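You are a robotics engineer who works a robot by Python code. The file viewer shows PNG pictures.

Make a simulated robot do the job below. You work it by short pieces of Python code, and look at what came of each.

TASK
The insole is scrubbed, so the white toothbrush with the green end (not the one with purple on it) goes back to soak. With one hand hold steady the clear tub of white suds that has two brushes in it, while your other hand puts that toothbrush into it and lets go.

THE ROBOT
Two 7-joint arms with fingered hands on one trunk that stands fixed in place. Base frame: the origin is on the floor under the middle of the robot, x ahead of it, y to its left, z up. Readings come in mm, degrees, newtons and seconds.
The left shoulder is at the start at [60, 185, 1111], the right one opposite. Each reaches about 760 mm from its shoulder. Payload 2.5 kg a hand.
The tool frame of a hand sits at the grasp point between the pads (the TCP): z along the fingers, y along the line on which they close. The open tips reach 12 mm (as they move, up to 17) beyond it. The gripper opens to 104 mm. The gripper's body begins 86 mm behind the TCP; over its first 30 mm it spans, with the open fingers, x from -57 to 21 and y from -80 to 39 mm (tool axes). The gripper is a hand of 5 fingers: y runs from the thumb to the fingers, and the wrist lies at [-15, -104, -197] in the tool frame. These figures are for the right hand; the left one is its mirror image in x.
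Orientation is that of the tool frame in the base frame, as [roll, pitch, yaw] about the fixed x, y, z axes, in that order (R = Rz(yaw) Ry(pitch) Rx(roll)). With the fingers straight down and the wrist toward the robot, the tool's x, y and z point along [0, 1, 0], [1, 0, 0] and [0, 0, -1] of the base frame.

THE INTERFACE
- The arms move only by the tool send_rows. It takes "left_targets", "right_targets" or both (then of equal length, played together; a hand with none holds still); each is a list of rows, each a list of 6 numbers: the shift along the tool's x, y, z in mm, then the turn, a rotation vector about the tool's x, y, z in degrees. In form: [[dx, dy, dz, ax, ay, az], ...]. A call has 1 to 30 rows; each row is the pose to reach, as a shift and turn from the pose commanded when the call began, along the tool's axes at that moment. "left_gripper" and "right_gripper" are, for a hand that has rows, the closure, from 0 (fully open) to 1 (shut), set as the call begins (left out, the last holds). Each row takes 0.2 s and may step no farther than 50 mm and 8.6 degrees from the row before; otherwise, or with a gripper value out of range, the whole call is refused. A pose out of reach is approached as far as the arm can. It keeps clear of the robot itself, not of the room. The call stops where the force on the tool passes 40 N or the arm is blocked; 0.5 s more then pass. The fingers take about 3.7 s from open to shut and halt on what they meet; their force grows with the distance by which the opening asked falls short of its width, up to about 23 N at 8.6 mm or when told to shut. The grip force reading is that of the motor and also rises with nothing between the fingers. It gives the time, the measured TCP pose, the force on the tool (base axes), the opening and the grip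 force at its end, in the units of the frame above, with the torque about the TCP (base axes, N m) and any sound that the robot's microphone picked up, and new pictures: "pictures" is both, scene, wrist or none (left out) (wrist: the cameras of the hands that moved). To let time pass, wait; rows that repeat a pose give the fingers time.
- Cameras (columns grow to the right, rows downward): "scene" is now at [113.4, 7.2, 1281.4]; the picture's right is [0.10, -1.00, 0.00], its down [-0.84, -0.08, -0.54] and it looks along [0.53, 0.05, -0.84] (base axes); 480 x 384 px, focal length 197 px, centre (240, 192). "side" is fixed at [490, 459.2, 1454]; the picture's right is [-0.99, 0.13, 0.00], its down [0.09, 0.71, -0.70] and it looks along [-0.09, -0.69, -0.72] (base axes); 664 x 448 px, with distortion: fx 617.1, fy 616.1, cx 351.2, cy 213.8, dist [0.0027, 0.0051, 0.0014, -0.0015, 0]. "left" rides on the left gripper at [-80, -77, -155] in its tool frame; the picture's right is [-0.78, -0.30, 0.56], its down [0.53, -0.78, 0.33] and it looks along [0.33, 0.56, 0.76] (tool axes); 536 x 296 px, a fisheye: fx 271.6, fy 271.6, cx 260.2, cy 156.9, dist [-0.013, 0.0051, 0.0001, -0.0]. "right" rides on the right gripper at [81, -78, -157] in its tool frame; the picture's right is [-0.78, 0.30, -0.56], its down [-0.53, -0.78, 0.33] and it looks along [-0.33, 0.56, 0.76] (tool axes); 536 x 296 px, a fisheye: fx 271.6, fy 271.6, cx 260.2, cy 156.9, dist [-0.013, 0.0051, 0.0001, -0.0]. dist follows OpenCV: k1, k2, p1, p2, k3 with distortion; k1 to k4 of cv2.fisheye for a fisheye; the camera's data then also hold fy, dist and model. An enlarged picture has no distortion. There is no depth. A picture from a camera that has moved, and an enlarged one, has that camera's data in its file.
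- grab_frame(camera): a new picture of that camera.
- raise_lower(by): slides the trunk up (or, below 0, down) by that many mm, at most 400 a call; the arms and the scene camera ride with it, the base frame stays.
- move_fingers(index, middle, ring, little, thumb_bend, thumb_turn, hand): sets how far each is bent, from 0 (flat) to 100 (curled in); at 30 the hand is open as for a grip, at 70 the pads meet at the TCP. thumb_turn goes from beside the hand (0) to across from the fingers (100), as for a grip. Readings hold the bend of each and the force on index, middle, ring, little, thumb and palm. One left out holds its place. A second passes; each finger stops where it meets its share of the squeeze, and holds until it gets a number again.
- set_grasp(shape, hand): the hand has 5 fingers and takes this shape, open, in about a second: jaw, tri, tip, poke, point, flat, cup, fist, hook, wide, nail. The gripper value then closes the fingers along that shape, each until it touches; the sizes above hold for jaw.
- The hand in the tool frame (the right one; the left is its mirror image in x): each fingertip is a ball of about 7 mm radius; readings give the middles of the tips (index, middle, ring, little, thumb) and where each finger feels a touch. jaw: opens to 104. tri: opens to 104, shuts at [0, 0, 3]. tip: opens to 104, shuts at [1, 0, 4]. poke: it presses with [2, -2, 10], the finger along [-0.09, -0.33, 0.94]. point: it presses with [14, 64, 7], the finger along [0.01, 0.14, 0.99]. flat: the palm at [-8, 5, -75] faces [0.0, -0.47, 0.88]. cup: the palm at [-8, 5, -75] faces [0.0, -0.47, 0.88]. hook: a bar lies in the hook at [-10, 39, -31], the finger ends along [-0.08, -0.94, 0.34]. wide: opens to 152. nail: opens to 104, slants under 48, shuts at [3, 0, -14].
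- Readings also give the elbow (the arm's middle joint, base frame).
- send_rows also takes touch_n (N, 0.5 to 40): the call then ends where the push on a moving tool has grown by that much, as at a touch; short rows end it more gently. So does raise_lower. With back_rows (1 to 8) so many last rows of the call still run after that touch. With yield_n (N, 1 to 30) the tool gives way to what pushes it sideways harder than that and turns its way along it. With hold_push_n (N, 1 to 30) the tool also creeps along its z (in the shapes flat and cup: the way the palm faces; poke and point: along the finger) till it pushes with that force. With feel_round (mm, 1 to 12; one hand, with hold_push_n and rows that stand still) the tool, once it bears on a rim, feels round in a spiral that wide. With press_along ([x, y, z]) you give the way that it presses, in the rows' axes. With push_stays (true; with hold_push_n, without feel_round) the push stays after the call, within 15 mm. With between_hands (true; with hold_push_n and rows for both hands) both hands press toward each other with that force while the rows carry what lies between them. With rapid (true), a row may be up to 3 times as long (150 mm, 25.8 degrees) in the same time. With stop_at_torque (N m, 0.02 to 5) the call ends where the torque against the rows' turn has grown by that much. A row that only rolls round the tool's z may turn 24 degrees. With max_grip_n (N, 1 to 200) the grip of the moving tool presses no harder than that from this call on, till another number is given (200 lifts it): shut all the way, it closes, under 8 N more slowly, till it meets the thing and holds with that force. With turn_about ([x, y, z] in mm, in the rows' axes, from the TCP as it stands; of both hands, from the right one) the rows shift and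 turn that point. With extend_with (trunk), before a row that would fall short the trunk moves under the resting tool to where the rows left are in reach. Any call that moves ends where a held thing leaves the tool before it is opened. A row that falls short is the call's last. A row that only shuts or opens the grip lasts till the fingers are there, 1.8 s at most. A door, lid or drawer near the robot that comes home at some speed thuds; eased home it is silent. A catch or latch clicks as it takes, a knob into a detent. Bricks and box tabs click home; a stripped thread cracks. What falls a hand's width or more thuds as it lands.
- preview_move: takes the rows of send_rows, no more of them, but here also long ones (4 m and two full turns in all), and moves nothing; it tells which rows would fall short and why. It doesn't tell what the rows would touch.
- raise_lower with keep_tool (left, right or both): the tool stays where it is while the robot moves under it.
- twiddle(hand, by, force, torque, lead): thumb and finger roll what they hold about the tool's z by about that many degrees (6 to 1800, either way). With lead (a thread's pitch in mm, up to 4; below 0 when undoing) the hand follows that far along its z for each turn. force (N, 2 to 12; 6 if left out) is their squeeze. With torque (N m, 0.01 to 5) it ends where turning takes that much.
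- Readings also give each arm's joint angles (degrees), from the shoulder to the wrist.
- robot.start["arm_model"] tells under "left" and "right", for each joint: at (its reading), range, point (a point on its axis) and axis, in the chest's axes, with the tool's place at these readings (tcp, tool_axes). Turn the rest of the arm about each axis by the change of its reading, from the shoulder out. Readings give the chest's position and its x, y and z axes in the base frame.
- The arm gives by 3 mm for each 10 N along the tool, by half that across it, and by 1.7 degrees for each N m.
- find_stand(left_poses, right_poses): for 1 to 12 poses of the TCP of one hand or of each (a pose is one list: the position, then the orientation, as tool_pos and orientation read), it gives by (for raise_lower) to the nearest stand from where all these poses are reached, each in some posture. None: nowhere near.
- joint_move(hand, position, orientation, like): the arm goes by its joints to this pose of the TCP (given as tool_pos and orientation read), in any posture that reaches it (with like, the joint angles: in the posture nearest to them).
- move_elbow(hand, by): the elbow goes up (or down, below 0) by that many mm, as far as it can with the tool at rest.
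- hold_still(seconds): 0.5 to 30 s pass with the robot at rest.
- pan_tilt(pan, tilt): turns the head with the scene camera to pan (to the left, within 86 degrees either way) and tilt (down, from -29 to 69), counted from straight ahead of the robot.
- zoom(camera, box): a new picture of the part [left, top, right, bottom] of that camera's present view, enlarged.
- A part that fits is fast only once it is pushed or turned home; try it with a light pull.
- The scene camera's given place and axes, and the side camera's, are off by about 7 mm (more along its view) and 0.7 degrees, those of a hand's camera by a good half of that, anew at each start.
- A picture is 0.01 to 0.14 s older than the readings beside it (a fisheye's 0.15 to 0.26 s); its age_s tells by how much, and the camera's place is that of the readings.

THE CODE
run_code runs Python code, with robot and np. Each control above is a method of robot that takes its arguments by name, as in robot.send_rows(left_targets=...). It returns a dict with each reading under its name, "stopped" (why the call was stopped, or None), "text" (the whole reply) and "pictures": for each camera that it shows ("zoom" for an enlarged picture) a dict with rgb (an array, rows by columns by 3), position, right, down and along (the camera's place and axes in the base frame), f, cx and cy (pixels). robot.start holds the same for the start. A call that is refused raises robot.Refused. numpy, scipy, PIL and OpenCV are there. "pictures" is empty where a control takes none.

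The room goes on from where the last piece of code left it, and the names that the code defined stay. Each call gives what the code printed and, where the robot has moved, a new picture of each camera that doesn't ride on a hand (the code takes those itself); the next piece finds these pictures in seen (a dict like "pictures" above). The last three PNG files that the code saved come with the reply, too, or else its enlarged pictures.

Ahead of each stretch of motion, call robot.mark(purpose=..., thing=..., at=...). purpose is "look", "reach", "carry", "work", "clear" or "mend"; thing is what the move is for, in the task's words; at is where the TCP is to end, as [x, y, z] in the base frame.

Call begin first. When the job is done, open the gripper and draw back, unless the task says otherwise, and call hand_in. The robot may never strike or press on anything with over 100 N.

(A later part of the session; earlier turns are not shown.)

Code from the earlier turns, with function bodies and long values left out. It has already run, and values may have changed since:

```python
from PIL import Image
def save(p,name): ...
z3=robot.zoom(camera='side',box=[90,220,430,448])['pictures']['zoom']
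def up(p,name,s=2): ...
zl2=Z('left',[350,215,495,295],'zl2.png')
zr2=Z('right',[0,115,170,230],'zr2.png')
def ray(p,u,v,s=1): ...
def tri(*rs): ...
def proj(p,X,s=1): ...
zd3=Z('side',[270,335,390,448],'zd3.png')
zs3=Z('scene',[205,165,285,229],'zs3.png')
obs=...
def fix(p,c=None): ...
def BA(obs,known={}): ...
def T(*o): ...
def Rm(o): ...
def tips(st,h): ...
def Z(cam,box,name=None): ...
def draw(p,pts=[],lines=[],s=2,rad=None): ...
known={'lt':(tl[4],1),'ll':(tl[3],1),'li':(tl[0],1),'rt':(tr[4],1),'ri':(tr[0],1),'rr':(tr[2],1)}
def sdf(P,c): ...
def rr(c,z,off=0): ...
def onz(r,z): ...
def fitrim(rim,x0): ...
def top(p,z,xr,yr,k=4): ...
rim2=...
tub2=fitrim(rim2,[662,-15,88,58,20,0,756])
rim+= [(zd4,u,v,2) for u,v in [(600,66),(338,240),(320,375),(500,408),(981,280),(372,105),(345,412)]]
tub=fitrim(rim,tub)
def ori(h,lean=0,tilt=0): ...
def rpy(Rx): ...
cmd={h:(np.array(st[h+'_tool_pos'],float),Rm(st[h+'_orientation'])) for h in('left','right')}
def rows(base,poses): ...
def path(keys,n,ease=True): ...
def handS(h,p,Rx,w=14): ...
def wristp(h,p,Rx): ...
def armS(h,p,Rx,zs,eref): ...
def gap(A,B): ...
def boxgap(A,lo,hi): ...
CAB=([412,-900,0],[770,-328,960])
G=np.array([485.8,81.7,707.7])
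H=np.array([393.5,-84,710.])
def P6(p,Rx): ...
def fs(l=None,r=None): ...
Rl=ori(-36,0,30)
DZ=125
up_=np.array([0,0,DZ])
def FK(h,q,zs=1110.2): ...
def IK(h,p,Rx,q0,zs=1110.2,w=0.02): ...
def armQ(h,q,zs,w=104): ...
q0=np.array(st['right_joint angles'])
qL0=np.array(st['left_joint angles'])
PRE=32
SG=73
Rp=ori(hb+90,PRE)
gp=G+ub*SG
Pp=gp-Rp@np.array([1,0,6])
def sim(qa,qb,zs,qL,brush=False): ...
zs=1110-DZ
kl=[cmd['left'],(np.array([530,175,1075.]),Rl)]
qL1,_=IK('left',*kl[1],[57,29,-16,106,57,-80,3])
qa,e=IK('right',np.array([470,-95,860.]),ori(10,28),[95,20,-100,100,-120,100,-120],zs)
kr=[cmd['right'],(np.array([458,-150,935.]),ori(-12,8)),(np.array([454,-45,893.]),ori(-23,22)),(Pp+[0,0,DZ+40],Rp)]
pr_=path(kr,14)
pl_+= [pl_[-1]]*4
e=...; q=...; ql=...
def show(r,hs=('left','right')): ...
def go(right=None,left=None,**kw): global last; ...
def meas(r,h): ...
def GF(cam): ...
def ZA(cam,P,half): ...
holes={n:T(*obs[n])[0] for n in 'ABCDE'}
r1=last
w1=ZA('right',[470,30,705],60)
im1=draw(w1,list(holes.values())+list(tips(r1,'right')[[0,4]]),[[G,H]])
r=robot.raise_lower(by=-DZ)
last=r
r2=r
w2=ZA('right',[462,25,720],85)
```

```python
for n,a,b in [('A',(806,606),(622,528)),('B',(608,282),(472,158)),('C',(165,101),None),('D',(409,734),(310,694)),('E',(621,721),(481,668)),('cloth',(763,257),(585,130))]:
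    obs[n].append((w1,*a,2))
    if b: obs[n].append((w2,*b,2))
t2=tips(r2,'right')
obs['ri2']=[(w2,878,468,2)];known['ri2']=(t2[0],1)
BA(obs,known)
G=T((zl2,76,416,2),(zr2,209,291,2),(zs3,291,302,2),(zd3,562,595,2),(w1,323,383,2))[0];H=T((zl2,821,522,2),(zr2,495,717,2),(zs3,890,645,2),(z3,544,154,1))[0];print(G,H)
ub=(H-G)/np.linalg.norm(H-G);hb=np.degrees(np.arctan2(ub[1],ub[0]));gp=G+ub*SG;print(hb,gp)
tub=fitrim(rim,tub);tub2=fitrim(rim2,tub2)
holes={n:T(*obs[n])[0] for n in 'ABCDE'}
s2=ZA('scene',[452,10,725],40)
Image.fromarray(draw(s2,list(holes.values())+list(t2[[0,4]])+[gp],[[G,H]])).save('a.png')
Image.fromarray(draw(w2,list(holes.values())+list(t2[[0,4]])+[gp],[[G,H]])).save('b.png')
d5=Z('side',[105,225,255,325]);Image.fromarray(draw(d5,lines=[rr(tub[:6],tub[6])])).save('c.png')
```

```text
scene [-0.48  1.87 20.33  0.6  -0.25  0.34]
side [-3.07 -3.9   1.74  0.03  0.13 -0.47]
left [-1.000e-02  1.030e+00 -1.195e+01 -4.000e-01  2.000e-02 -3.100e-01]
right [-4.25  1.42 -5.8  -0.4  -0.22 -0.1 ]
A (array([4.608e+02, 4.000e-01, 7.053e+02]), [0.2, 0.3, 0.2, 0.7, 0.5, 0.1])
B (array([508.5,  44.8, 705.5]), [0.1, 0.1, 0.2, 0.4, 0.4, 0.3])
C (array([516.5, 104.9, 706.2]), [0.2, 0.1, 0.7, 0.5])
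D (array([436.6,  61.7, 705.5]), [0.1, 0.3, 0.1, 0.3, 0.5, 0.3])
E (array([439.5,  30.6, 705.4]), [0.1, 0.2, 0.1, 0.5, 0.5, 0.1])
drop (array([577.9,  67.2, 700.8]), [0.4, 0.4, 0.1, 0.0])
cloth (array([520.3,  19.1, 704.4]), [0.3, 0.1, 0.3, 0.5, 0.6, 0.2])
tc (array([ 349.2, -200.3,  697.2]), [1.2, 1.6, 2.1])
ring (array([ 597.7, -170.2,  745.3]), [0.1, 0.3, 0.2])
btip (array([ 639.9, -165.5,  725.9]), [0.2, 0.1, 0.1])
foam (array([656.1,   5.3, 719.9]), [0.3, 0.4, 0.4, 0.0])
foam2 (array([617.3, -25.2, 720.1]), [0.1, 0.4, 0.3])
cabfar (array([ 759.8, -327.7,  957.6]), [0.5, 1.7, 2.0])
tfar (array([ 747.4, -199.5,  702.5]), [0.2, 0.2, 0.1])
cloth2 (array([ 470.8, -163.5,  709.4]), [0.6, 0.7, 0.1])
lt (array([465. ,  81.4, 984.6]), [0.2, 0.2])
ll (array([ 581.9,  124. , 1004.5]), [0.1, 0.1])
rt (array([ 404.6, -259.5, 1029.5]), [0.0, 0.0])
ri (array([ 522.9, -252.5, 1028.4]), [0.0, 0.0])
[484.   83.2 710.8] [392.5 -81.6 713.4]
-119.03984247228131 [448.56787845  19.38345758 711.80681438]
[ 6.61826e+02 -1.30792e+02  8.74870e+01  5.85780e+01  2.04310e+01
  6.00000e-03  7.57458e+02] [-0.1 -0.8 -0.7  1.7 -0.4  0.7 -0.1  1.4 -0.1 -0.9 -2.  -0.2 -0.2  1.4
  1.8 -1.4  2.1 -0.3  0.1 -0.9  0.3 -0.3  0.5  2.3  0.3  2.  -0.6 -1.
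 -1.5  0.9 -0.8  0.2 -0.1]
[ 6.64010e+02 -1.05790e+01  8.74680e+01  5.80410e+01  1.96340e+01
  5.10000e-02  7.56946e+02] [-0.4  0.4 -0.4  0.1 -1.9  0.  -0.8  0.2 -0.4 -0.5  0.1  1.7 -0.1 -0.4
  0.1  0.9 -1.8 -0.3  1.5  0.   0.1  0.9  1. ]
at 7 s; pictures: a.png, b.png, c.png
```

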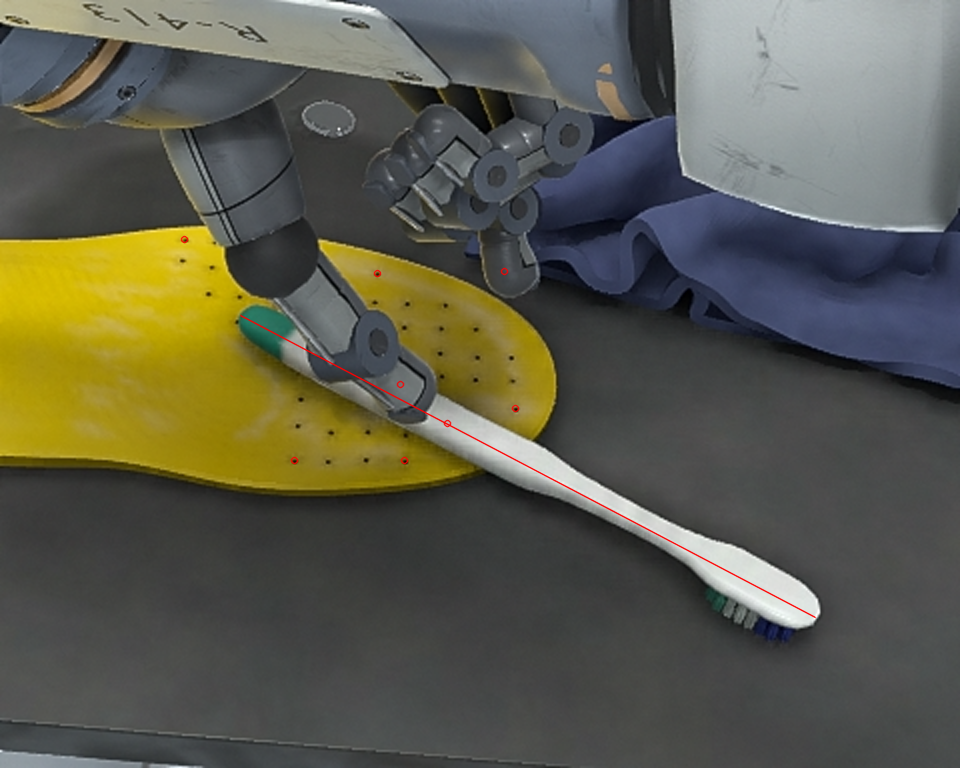

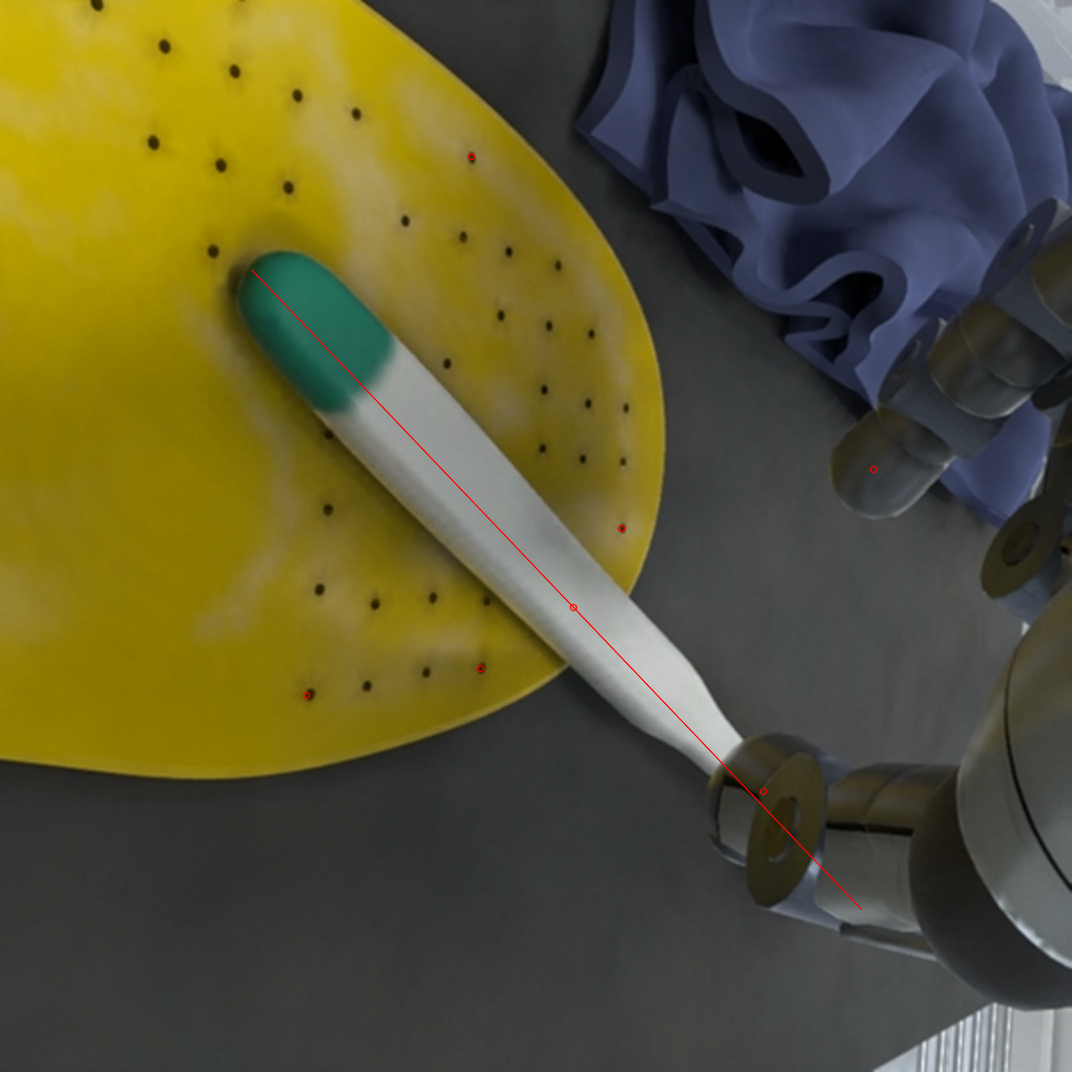

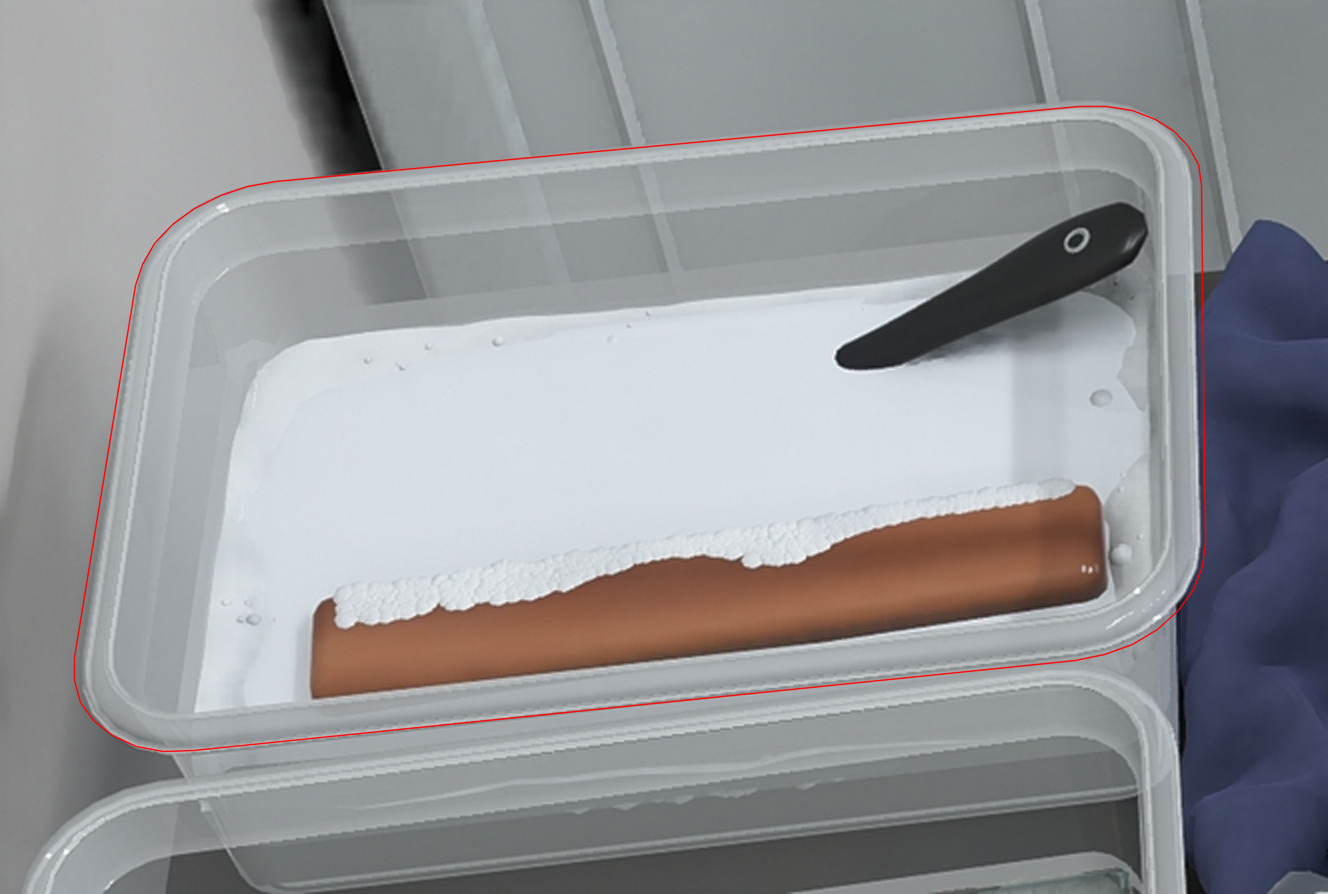

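```python
Rp=ori(hb+90,PRE);tipc=np.array([0,0,4.])
def atz(z): return (np.r_[gp[:2],z]-Rp@tipc,Rp)
robot.mark(purpose='reach',thing='the white toothbrush with the green end',at=[float(x) for x in atz(712.5)[0]])
r=go(right=[atz(z) for z in (744,736,728,722,719,717,715.5,714,713,712.5)],right_gripper=0.74,touch_n=2.0);show(r,['right'])
print(tips(r,'right')[[0,4]].round(1))
def look(P,name='',extra=[],hs=40,hw=70):
    t=tips(last,'right')[[0,4]]
    a=ZA('scene',P,hs);b=ZA('right',P,hw)
    Image.fromarray(draw(a,list(t)+extra)).save('a.png');Image.fromarray(draw(b,list(t)+extra)).save('b.png');return a,b
_=look(gp,extra=[gp])
```

```text
stopped None t 9.9 chest [-0.2, -0.3, 985.9]
right {'tool_pos': [449.2, 21.7, 716.4], 'orientation': [-179.9, 31.9, 60.9], 'wrist_force': [-0.1, -0.4, -0.1], 'torque': [-0.05, -0.02, 0.02], 'width': 26.9, 'grip_force': 0.1, 'shape': 'tip', 'bend': [59.0, 93.0, 95.0, 96.0, 61.0, 100.0], 'finger forces': [0.0, 0.1, 0.0, 0.0, 0.0, 0.1], 'fingertips': [[-0.4, 20.8, 4.0], [-9.2, -3.4, -46.9], [-24.7, -6.9, -55.3], [-36.9, -8.2, -61.3], [-0.5, -20.7, 2.5]], 'joint angles': [81.2, -17.5, -100.6, 54.1, -125.3, 113.0, -92.9], 'elbow': [308.1, -85.8, 943.5]}
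["right joints allow a turn about the tool's z of: [10.0, -80.0]"]
[[466.2   9.4 713.2]
 [430.3  30.3 714.6]]
at 10 s; pictures: scene, side, a.png, b.png
```

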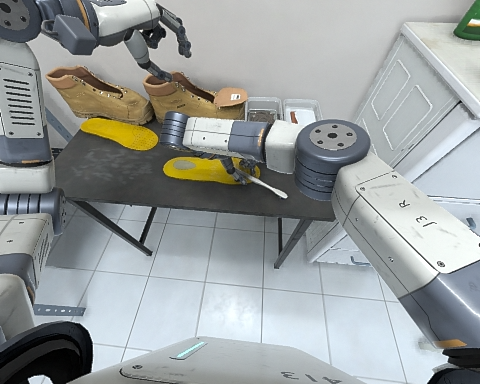

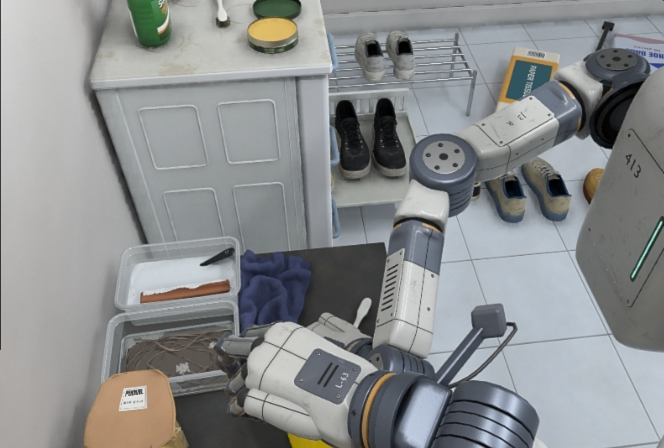

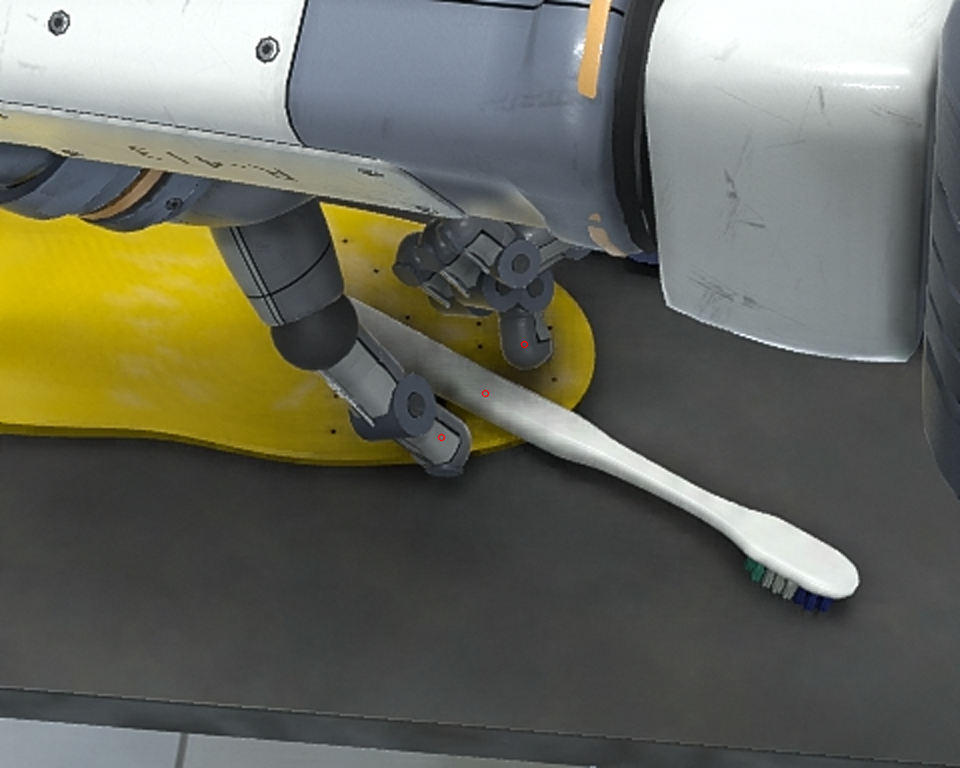

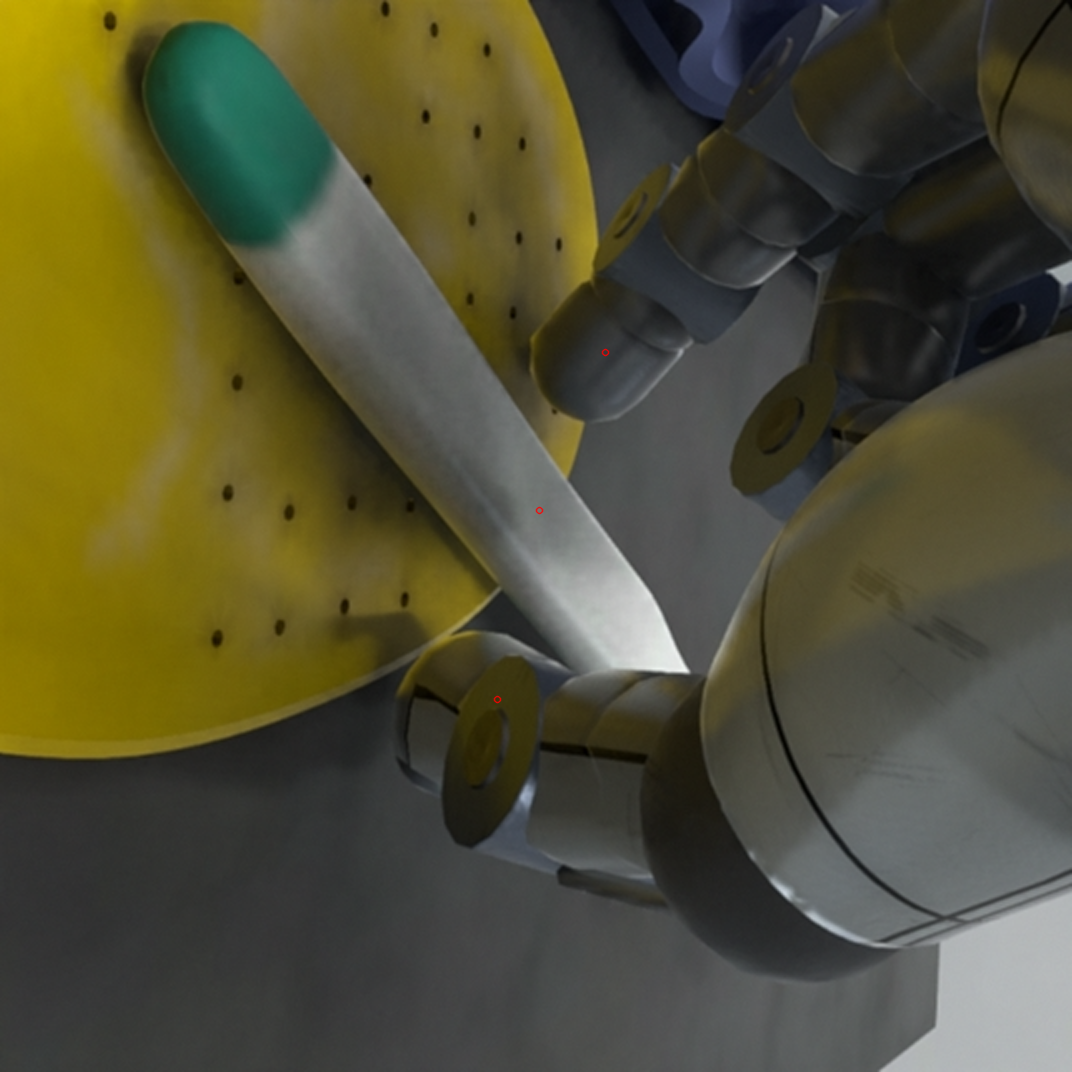

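```python
r=go(right=[atz(z) for z in (712,711.5,711,710.6)],touch_n=1.5);show(r,['right'])
print(tips(r,'right')[[0,4]].round(1))
r=go(right=[cmd['right']]*4,right_gripper=1.0,max_grip_n=10);show(r,['right'])
print(tips(r,'right')[[0,4]].round(1))
_=look(gp,extra=[gp])
```

```text
stopped stopped in row 4 (right hand): the force on the tool changed by as much as was asked; the commanded pose now lies on the row's line, as far along as the tool got t 11.3 chest [-0.3, -0.3, 985.9]
right {'tool_pos': [450.0, 20.5, 715.4], 'orientation': [-180.0, 31.9, 60.9], 'wrist_force': [0.0, -0.1, 2.2], 'torque': [-0.04, -0.04, -0.02], 'width': 24.1, 'grip_force': 0.1, 'shape': 'tip', 'bend': [59.0, 93.0, 95.0, 96.0, 60.0, 100.0], 'finger forces': [0.1, 0.0, 0.0, 0.1, 0.0, 0.0], 'fingertips': [[0.6, 20.3, 3.8], [-9.2, -3.4, -46.9], [-24.7, -6.9, -55.3], [-36.9, -8.2, -61.3], [-0.5, -20.7, 2.5]], 'joint angles': [81.1, -17.5, -100.8, 54.0, -125.3, 112.9, -92.8], 'elbow': [308.1, -85.8, 943.5]}
["right joints allow a turn about the tool's z of: [10.0, -80.0]", "stopped in row 4 (right hand): the force on the tool changed by as much as was asked; the commanded pose now lies on the row's line, as far along as the tool got"]
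[[467.    9.3 711.9]
 [431.1  29.  713.5]]
stopped None t 13.2 chest [-0.3, -0.3, 985.9]
right {'tool_pos': [450.4, 21.4, 715.3], 'orientation': [-180.0, 31.9, 60.9], 'wrist_force': [1.0, 0.2, 3.4], 'mean force': [1.06, -0.18, 3.0], 'torque': [0.0, 0.01, 0.0], 'width': 1.9, 'grip_force': 10.0, 'shape': 'tip', 'bend': [66.0, 99.0, 100.0, 100.0, 67.0, 100.0], 'finger forces': [11.0, 0.1, 0.0, 0.1, 11.1, 0.0], 'fingertips': [[0.6, 9.3, 5.1], [-9.3, -3.0, -56.4], [-24.9, -7.0, -63.3], [-36.1, -6.7, -69.0], [-0.1, -13.1, 3.2]], 'touch': [[0.8, 4.2, 5.3], None, None, None, [-0.3, -7.1, 3.7]], 'joint angles': [81.2, -17.5, -100.8, 54.0, -125.3, 113.0, -92.9], 'elbow': [308.1, -85.8, 943.5]}
["right joints allow a turn about the tool's z of: [10.0, -80.0]"]
[[457.5  15.  710.7]
 [438.1  26.2 712.6]]
at 13 s; pictures: scene, side, a.png, b.png
```

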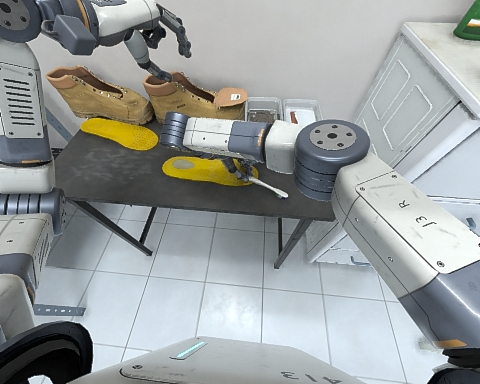

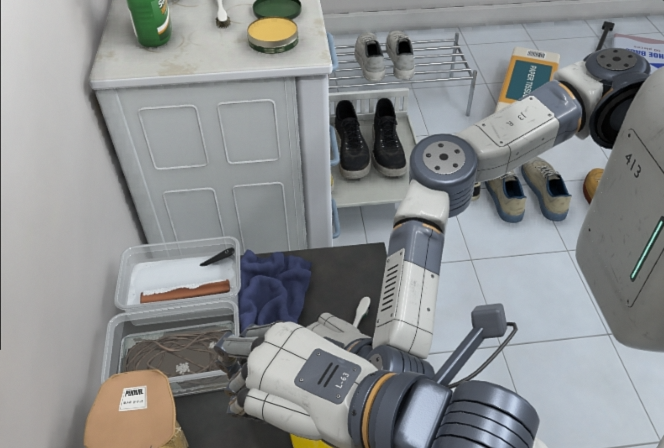

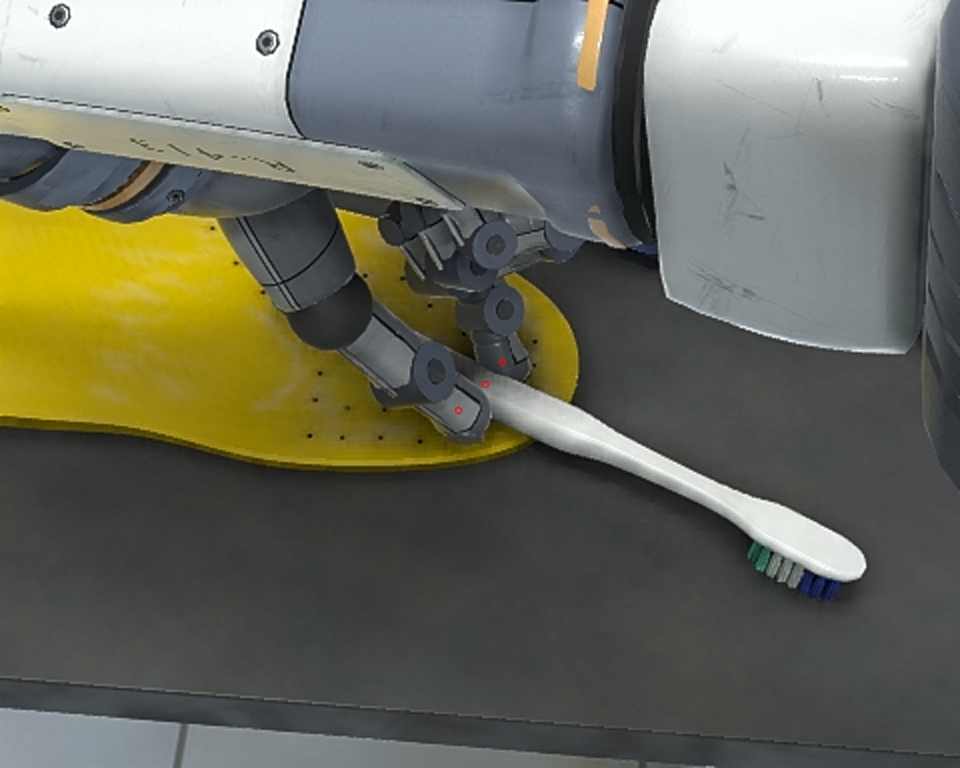

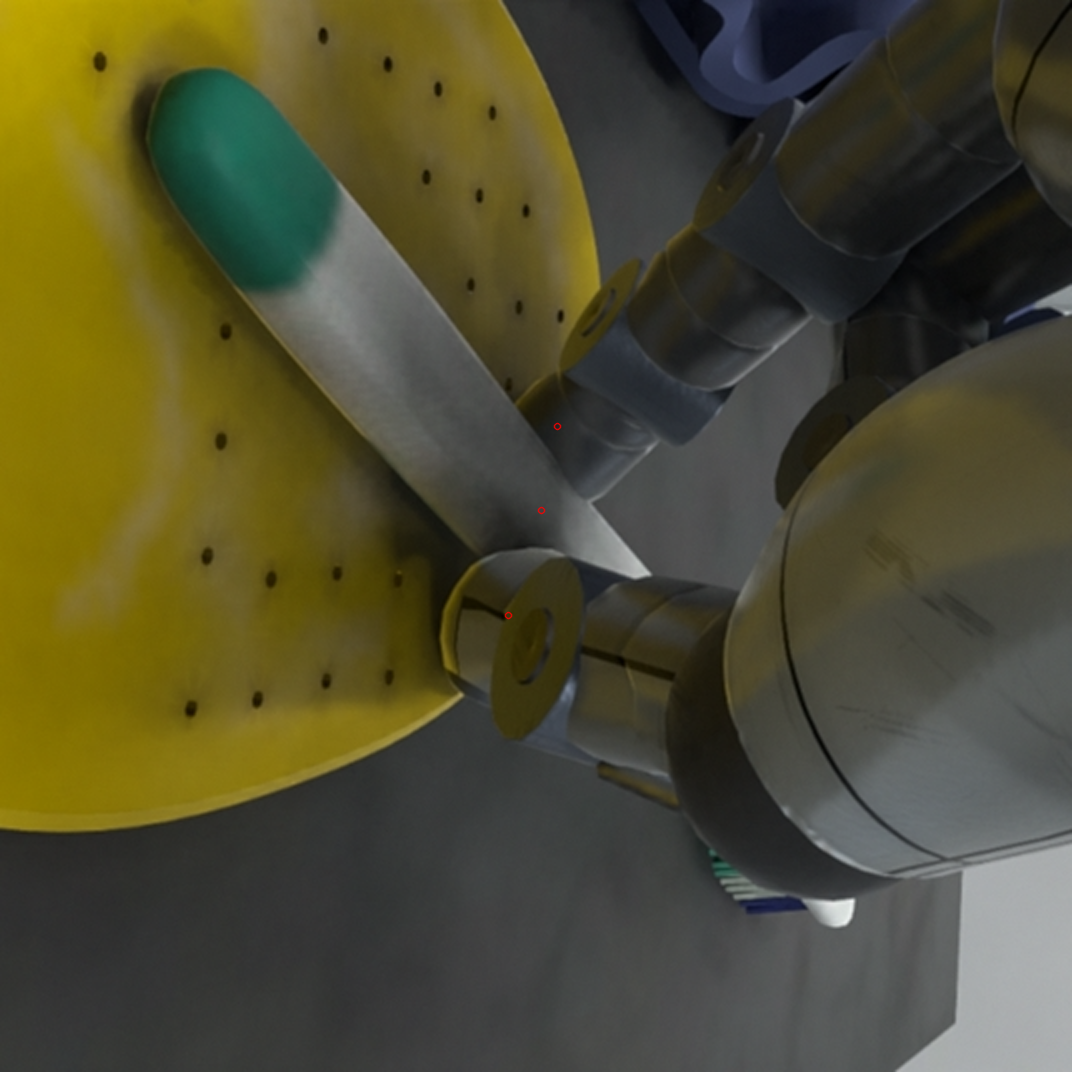

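```python
robot.mark(purpose='carry',thing='the white toothbrush with the green end',at=[615.,-157.,760.])
p0,R0=cmd['right']
r=go(right=[(p0+[0,dy,dz],R0) for dy,dz in ((0,4),(0,11),(-1,20),(-4,30),(-9,40))]);show(r,['right'])
sa,wa=look(cmd['right'][0]+[-10,-20,0],hs=50)
```

```text
stopped None t 14.6 chest [-0.2, -0.3, 985.9]
right {'tool_pos': [450.5, 12.2, 754.1], 'orientation': [-179.9, 31.8, 60.9], 'wrist_force': [-1.4, 0.3, -0.1], 'torque': [0.0, -0.01, 0.02], 'width': 1.9, 'grip_force': 9.8, 'shape': 'tip', 'bend': [66.0, 100.0, 100.0, 100.0, 67.0, 100.0], 'finger forces': [11.2, 0.0, 0.1, 0.1, 11.3, 0.0], 'fingertips': [[1.1, 8.5, 5.7], [-9.1, -1.1, -57.3], [-24.1, -5.9, -65.5], [-36.9, -4.8, -71.2], [-0.1, -13.1, 3.2]], 'touch': [[1.1, 4.5, 5.1], None, None, None, [0.3, -8.0, 3.7]], 'joint angles': [88.2, -14.2, -100.9, 60.7, -118.6, 115.3, -91.7], 'elbow': [313.9, -100.2, 973.4]}
["right joints allow a turn about the tool's z of: [10.0, -80.0]"]
at 15 s; pictures: scene, side, a.png, b.png
```

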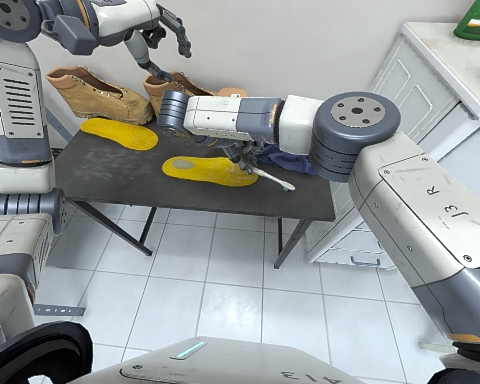

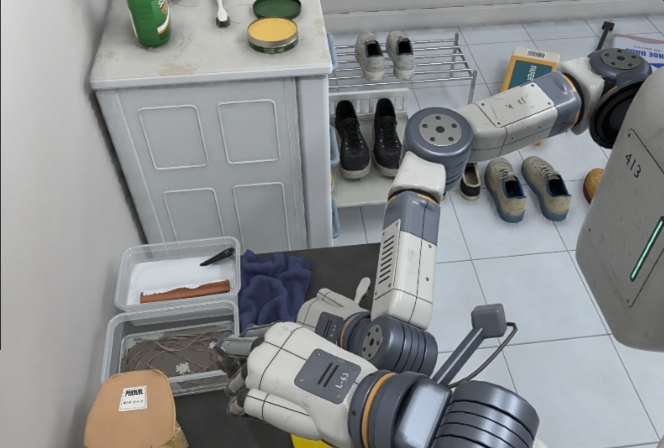

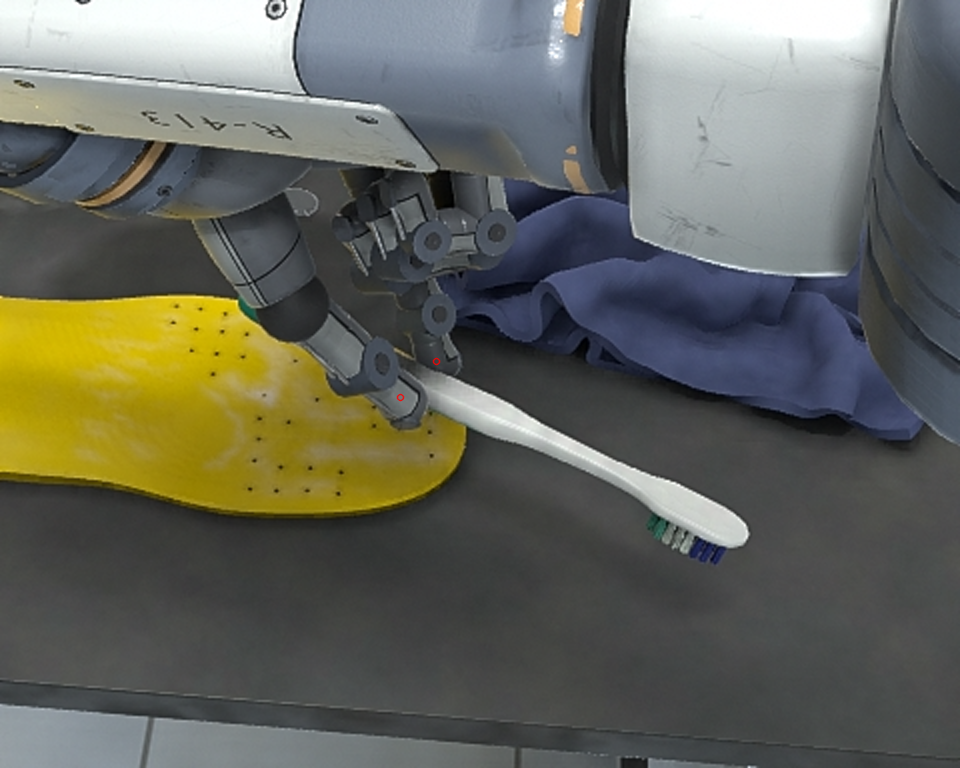

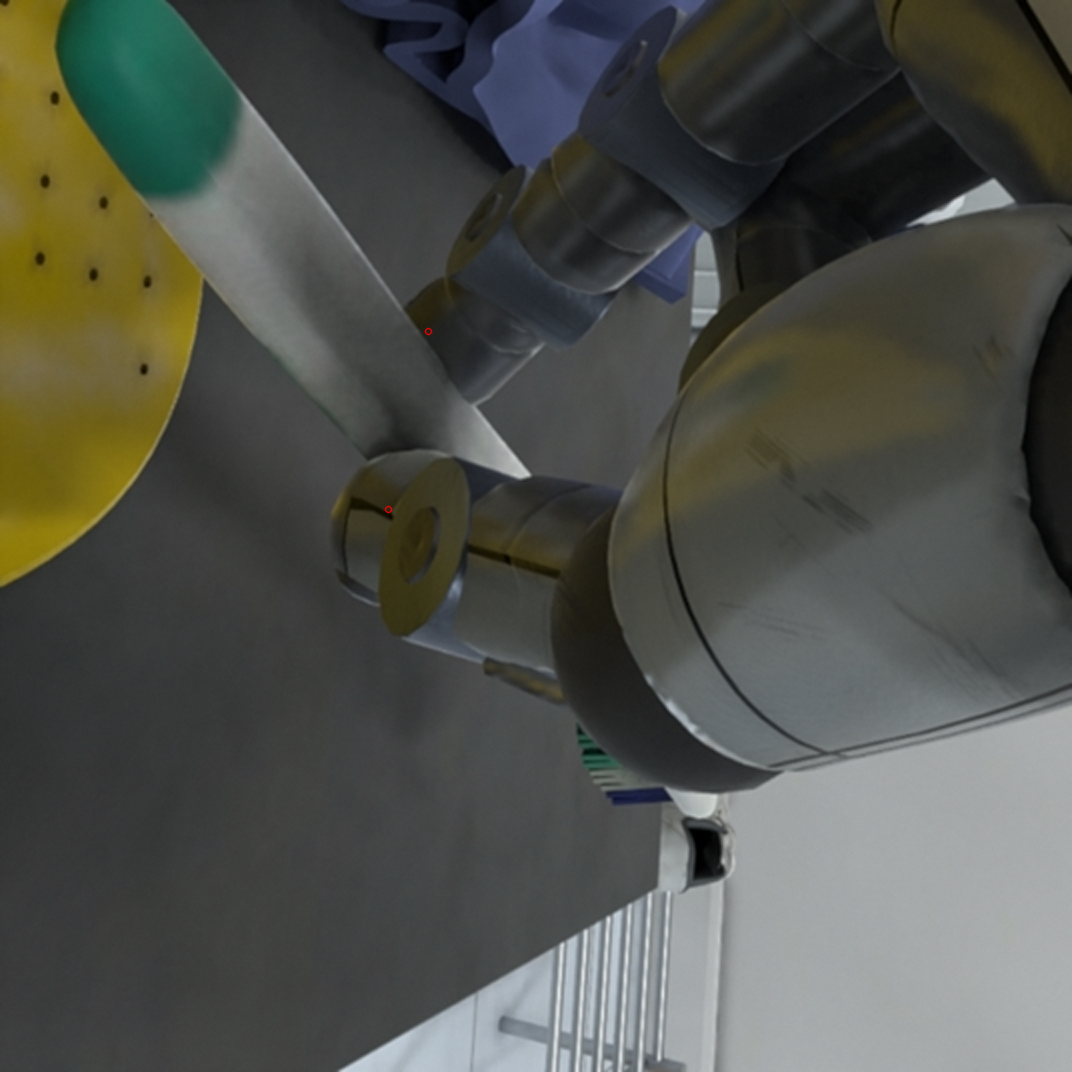

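```python
Hh,e=T((sa,747,538,2),(wa,703,803,2));print(Hh,e)
da=ZA('side',Hh,45);Image.fromarray(draw(da,[Hh])).save('a.png')
pm,Rmm=meas(last,'right');Ht=Rmm.T@(Hh-pm);gt=np.array([0.7,-1.8,4.4]);ut=(Ht-gt)/np.linalg.norm(Ht-gt);Gt=Ht-ut*188.5
print('head in tool',Ht,np.linalg.norm(Ht-gt),Gt,np.degrees(np.arctan2(-ut[2],-ut[0])),np.degrees(np.arcsin(ut[1])))
zs=985.9;qL1=np.array(last['left_joint angles']);qn=np.array(last['right_joint angles'])
def sim(qa,qb,zs,qL,n=11):
    pa=FK('right',qa,zs)[0];pb=FK('right',qb,zs)[0];B=armQ('left',qL,zs)
    for t in np.linspace(0,1,n):
        q=qa+(qb-qa)*t;p,Rx,J=FK('right',q,zs);A=armQ('right',q,zs,20)
        print(round(t,1),p.round(),'gap',gap(A,B),'cab',boxgap(A,*CAB),'cam-forearm',gap(A[21:22],A[23:30])[0],'H',(p+Rx@Ht).round(),'G',(p+Rx@Gt).round(),'cam',A[21,:3].round())
KA=(np.array([460,-105,865.]),ori(15,28));KB=(np.array([570,-140,850.]),ori(76,24))
pa_=path([cmd['right'],(np.array([452,-40,805.]),ori(-14,30)),KA],9)
q=qn.copy()
for a in pa_: q,e=IK('right',*a,q,zs);print(q.round(),round(e,1),gap(armQ('right',q,zs,20),armQ('left',qL1,zs)))
qb,e=IK('right',*KB,[94,46,-85,84,-79,57,133],zs);print(qb.round(),e);sim(q,qb,zs,qL1)
print(robot.preview_move(right_targets=rows(cmd['right'],pa_))['text'])
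```

```text
[392.2 -92.4 750.5] [0.8, 0.8]
head in tool [-9.98775473e+01  4.52356399e-02  6.61625537e+01] 118.04177625818204 [ 60.73396046  -2.90140689 -32.46559084] -31.553209541483316 0.8956873067663911
[  91.  -10. -101.   68. -117.  115.  -92.] 0.0 (40, 21, 13)
[  94.   -4. -100.   78. -117.  115.  -92.] 0.0 (46, 21, 13)
[  96.    2.  -99.   87. -117.  113.  -95.] 0.0 (64, 21, 13)
[  99.    8.  -98.   95. -118.  111.  -99.] 0.0 (79, 20, 21)
[ 102.   14.  -97.  102. -119.  108. -103.] 0.0 (101, 20, 21)
[ 104.   20.  -97.  108. -120.  105. -109.] 0.0 (110, 21, 21)
[ 105.   25.  -96.  112. -120.  101. -114.] 0.0 (120, 21, 21)
[ 106.   29.  -95.  115. -120.   98. -119.] 0.0 (131, 21, 21)
[ 106.   32.  -94.  116. -120.   96. -122.] 0.0 (139, 21, 21)
[ 94.  46. -85.  82. -80.  56. 131.] 0.0005789324070723849
0.0 [ 460. -105.  865.] gap (139, 21, 21) cab 105 cam-forearm 69 H [ 491. -220.  853.] G [439. -39. 865.] cam [340.  20. 971.]
0.1 [467. -84. 855.] gap (124, 21, 21) cab 103 cam-forearm 75 H [ 458. -190.  800.] G [470. -20. 881.] cam [ 389.   27. 1006.]
0.2 [481. -67. 854.] gap (144, 21, 2) cab 101 cam-forearm 75 H [ 436. -136.  767.] G [506. -22. 900.] cam [ 440.    5. 1040.]
0.3 [501. -58. 859.] gap (172, 21, 2) cab 96 cam-forearm 71 H [436. -71. 760.] G [540. -44. 914.] cam [ 485.  -42. 1061.]
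0.4 [523. -59. 866.] gap (198, 14, 0) cab 92 cam-forearm 62 H [460. -12. 776.] G [564. -81. 918.] cam [ 512. -105. 1064.]
0.5 [545. -71. 871.] gap (204, 14, 0) cab 84 cam-forearm 51 H [507.  24. 808.] G [ 573. -122.  908.] cam [ 518. -169. 1047.]
0.6 [561. -90. 871.] gap (222, 12, 0) cab 77 cam-forearm 38 H [567.  26. 843.] G [ 565. -157.  887.] cam [ 501. -218. 1017.]
0.7 [ 571. -111.  866.] gap (218, 12, 0) cab 61 cam-forearm 26 H [625.  -4. 867.] G [ 546. -175.  864.] cam [ 471. -242.  984.]
0.8 [ 573. -128.  858.] gap (215, 6, 0) cab 59 cam-forearm 14 H [669. -58. 873.] G [ 522. -172.  846.] cam [ 437. -240.  960.]
0.9 [ 571. -138.  851.] gap (226, 6, 0) cab 49 cam-forearm 16 H [ 689. -119.  859.] G [ 505. -153.  842.] cam [ 414. -217.  953.]
1.0 [ 570. -140.  850.] gap (242, 7, 0) cab 38 cam-forearm 29 H [ 685. -169.  830.] G [ 503. -126.  855.] cam [ 410. -187.  967.]
every row is in reach
right fingertips at the last pose, as now bent (base frame): [[468.0, -104.0, 859.0], [453.0, -87.0, 919.0], [453.0, -98.0, 934.0], [455.0, -106.0, 944.0], [448.0, -110.0, 861.0]]
at 15 s; pictures: scene, side, a.png
```

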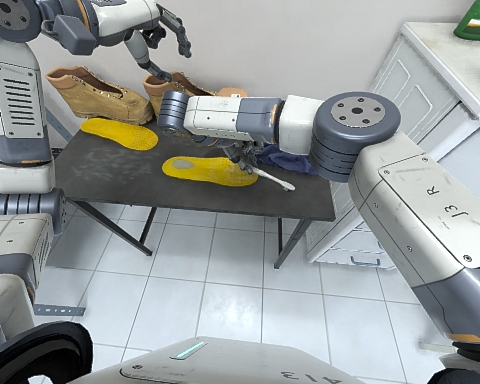

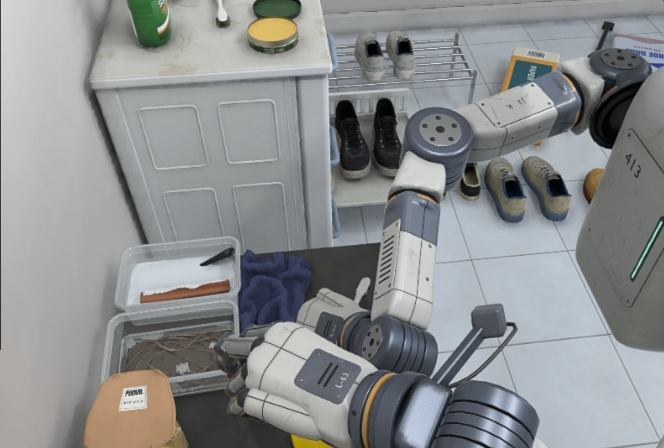

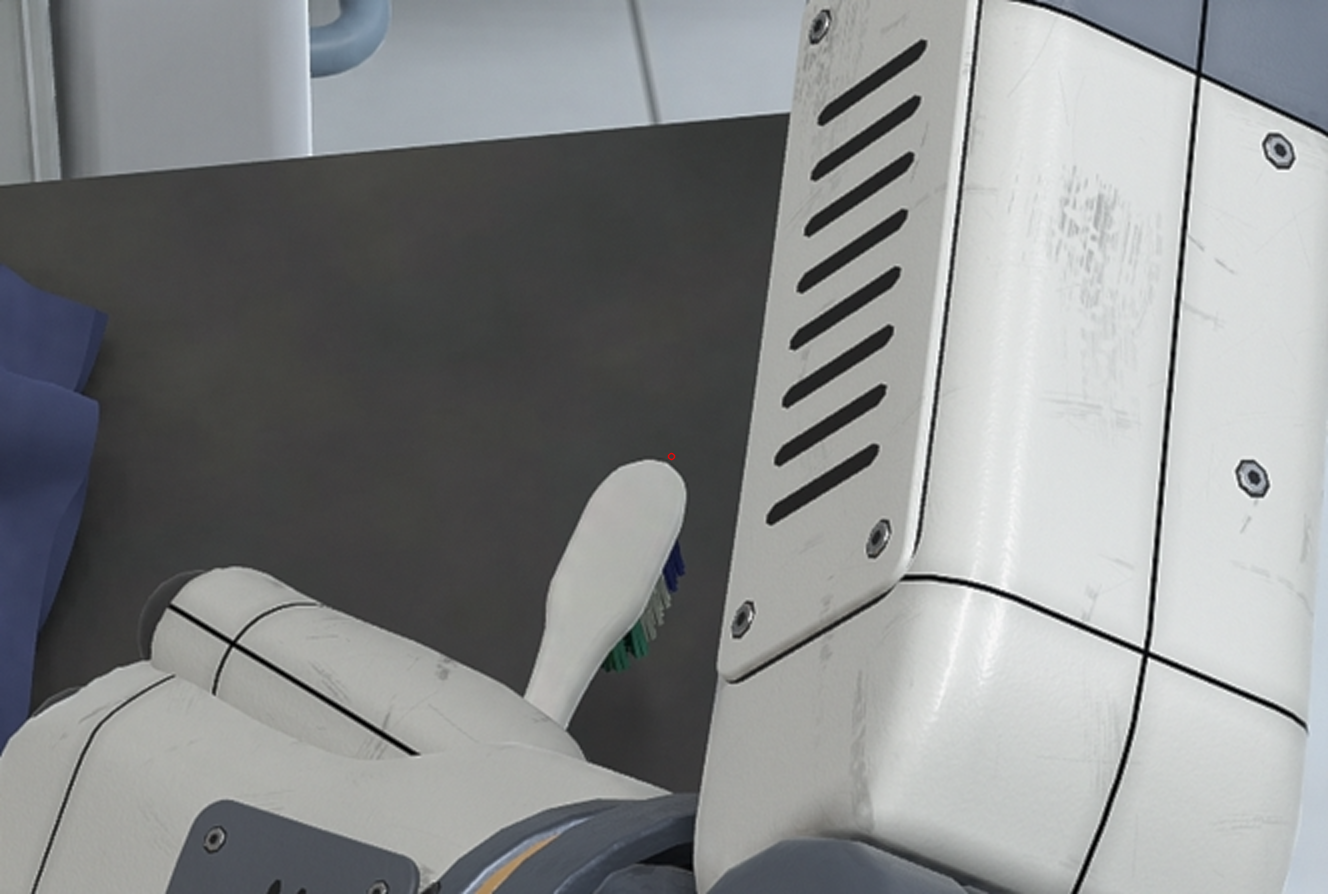

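```python
KA=(np.array([460,-100,868.]),ori(-20,28));KB=(np.array([595,-160,885.]),ori(72,36))
pa_=path([cmd['right'],(np.array([452,-35,808.]),ori(-26,30)),KA],7)
q=qn.copy()
for a in pa_: q,e=IK('right',*a,q,zs);print(q.round(),round(e,1),gap(armQ('right',q,zs,20),armQ('left',qL1,zs)))
qb,e=IK('right',*KB,[98,46,-92,84,-79,57,133],zs);print(qb.round(),e);sim(q,qb,zs,qL1)
print(robot.preview_move(right_targets=rows(cmd['right'],pa_))['text'])
q=qb.copy()
for a in path([KB,(np.array([612,-157,800.]),ori(83,20)),(np.array([612,-157,760.]),ori(83,17))],6):
    q,e=IK('right',*a,q,zs);print(q.round(),round(e,1),boxgap(armQ('right',q,zs,20),*CAB))
```

```text
[  91.  -11. -102.   66. -115.  115.  -91.] 0.0 (35, 21, 13)
[  95.   -7. -102.   72. -113.  115.  -90.] 0.0 (31, 21, 13)
[  98.   -2. -101.   78. -111.  115.  -90.] 0.0 (38, 21, 13)
[ 101.    3. -100.   85. -110.  115.  -91.] 0.0 (57, 21, 14)
[ 104.    9.  -99.   90. -110.  114.  -94.] 0.0 (76, 21, 15)
[ 106.   13.  -98.   93. -110.  114.  -96.] 0.0 (91, 21, 15)
[ 108.   16.  -98.   95. -110.  113.  -98.] 0.0 (98, 21, 3)
[100.  48. -91.  87. -89.  47. 136.] 0.004040887487731555
0.0 [ 460. -100.  868.] gap (98, 21, 3) cab 120 cam-forearm 69 H [ 419. -212.  856.] G [481. -34. 868.] cam [433.  71. 974.]
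0.1 [480. -84. 856.] gap (82, 21, 2) cab 111 cam-forearm 71 H [ 415. -170.  804.] G [517. -32. 880.] cam [ 477.   51. 1008.]
0.2 [503. -73. 854.] gap (112, 21, 2) cab 105 cam-forearm 69 H [ 427. -113.  771.] G [549. -45. 897.] cam [ 511.   10. 1039.]
0.3 [527. -70. 858.] gap (170, 21, 2) cab 100 cam-forearm 63 H [457. -55. 762.] G [572. -73. 910.] cam [ 532.  -48. 1060.]
0.4 [550. -75. 865.] gap (197, 20, 2) cab 97 cam-forearm 53 H [502.  -9. 777.] G [ 583. -109.  915.] cam [ 535. -113. 1064.]
0.5 [569. -89. 873.] gap (212, 18, 1) cab 93 cam-forearm 41 H [558.  12. 809.] G [ 582. -146.  909.] cam [ 521. -172. 1052.]
0.6 [ 582. -107.  877.] gap (219, 12, 0) cab 87 cam-forearm 30 H [615.   4. 848.] G [ 570. -173.  895.] cam [ 495. -215. 1026.]
0.7 [ 590. -127.  879.] gap (215, 9, 0) cab 71 cam-forearm 18 H [663. -32. 881.] G [ 553. -185.  877.] cam [ 464. -236.  996.]
0.8 [ 593. -143.  879.] gap (218, 6, 0) cab 68 cam-forearm 16 H [696. -87. 901.] G [ 537. -181.  863.] cam [ 435. -233.  971.]
0.9 [ 594. -154.  880.] gap (235, 6, 0) cab 65 cam-forearm 26 H [ 711. -146.  903.] G [ 528. -163.  861.] cam [ 417. -213.  961.]
1.0 [ 595. -160.  885.] gap (251, 7, 0) cab 55 cam-forearm 35 H [ 709. -197.  890.] G [ 529. -142.  876.] cam [ 412. -189.  969.]
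every row is in reach
right fingertips at the last pose, as now bent (base frame): [[467.0, -104.0, 862.0], [465.0, -81.0, 922.0], [459.0, -90.0, 937.0], [456.0, -98.0, 947.0], [448.0, -97.0, 864.0]]
[ 98.  47. -90.  82. -84.  49. 131.] 0.0 47
[ 95.  44. -88.  75. -78.  52. 122.] 0.0 34
[ 91.  40. -86.  66. -72.  56. 113.] 0.0 16
[ 88.  35. -84.  55. -67.  61. 104.] 0.0 3
[ 85.  32. -83.  50. -65.  62. 101.] 0.0 -1
[ 84.  31. -83.  47. -65.  62.  99.] 0.0 2
at 15 s; pictures: scene, side
```

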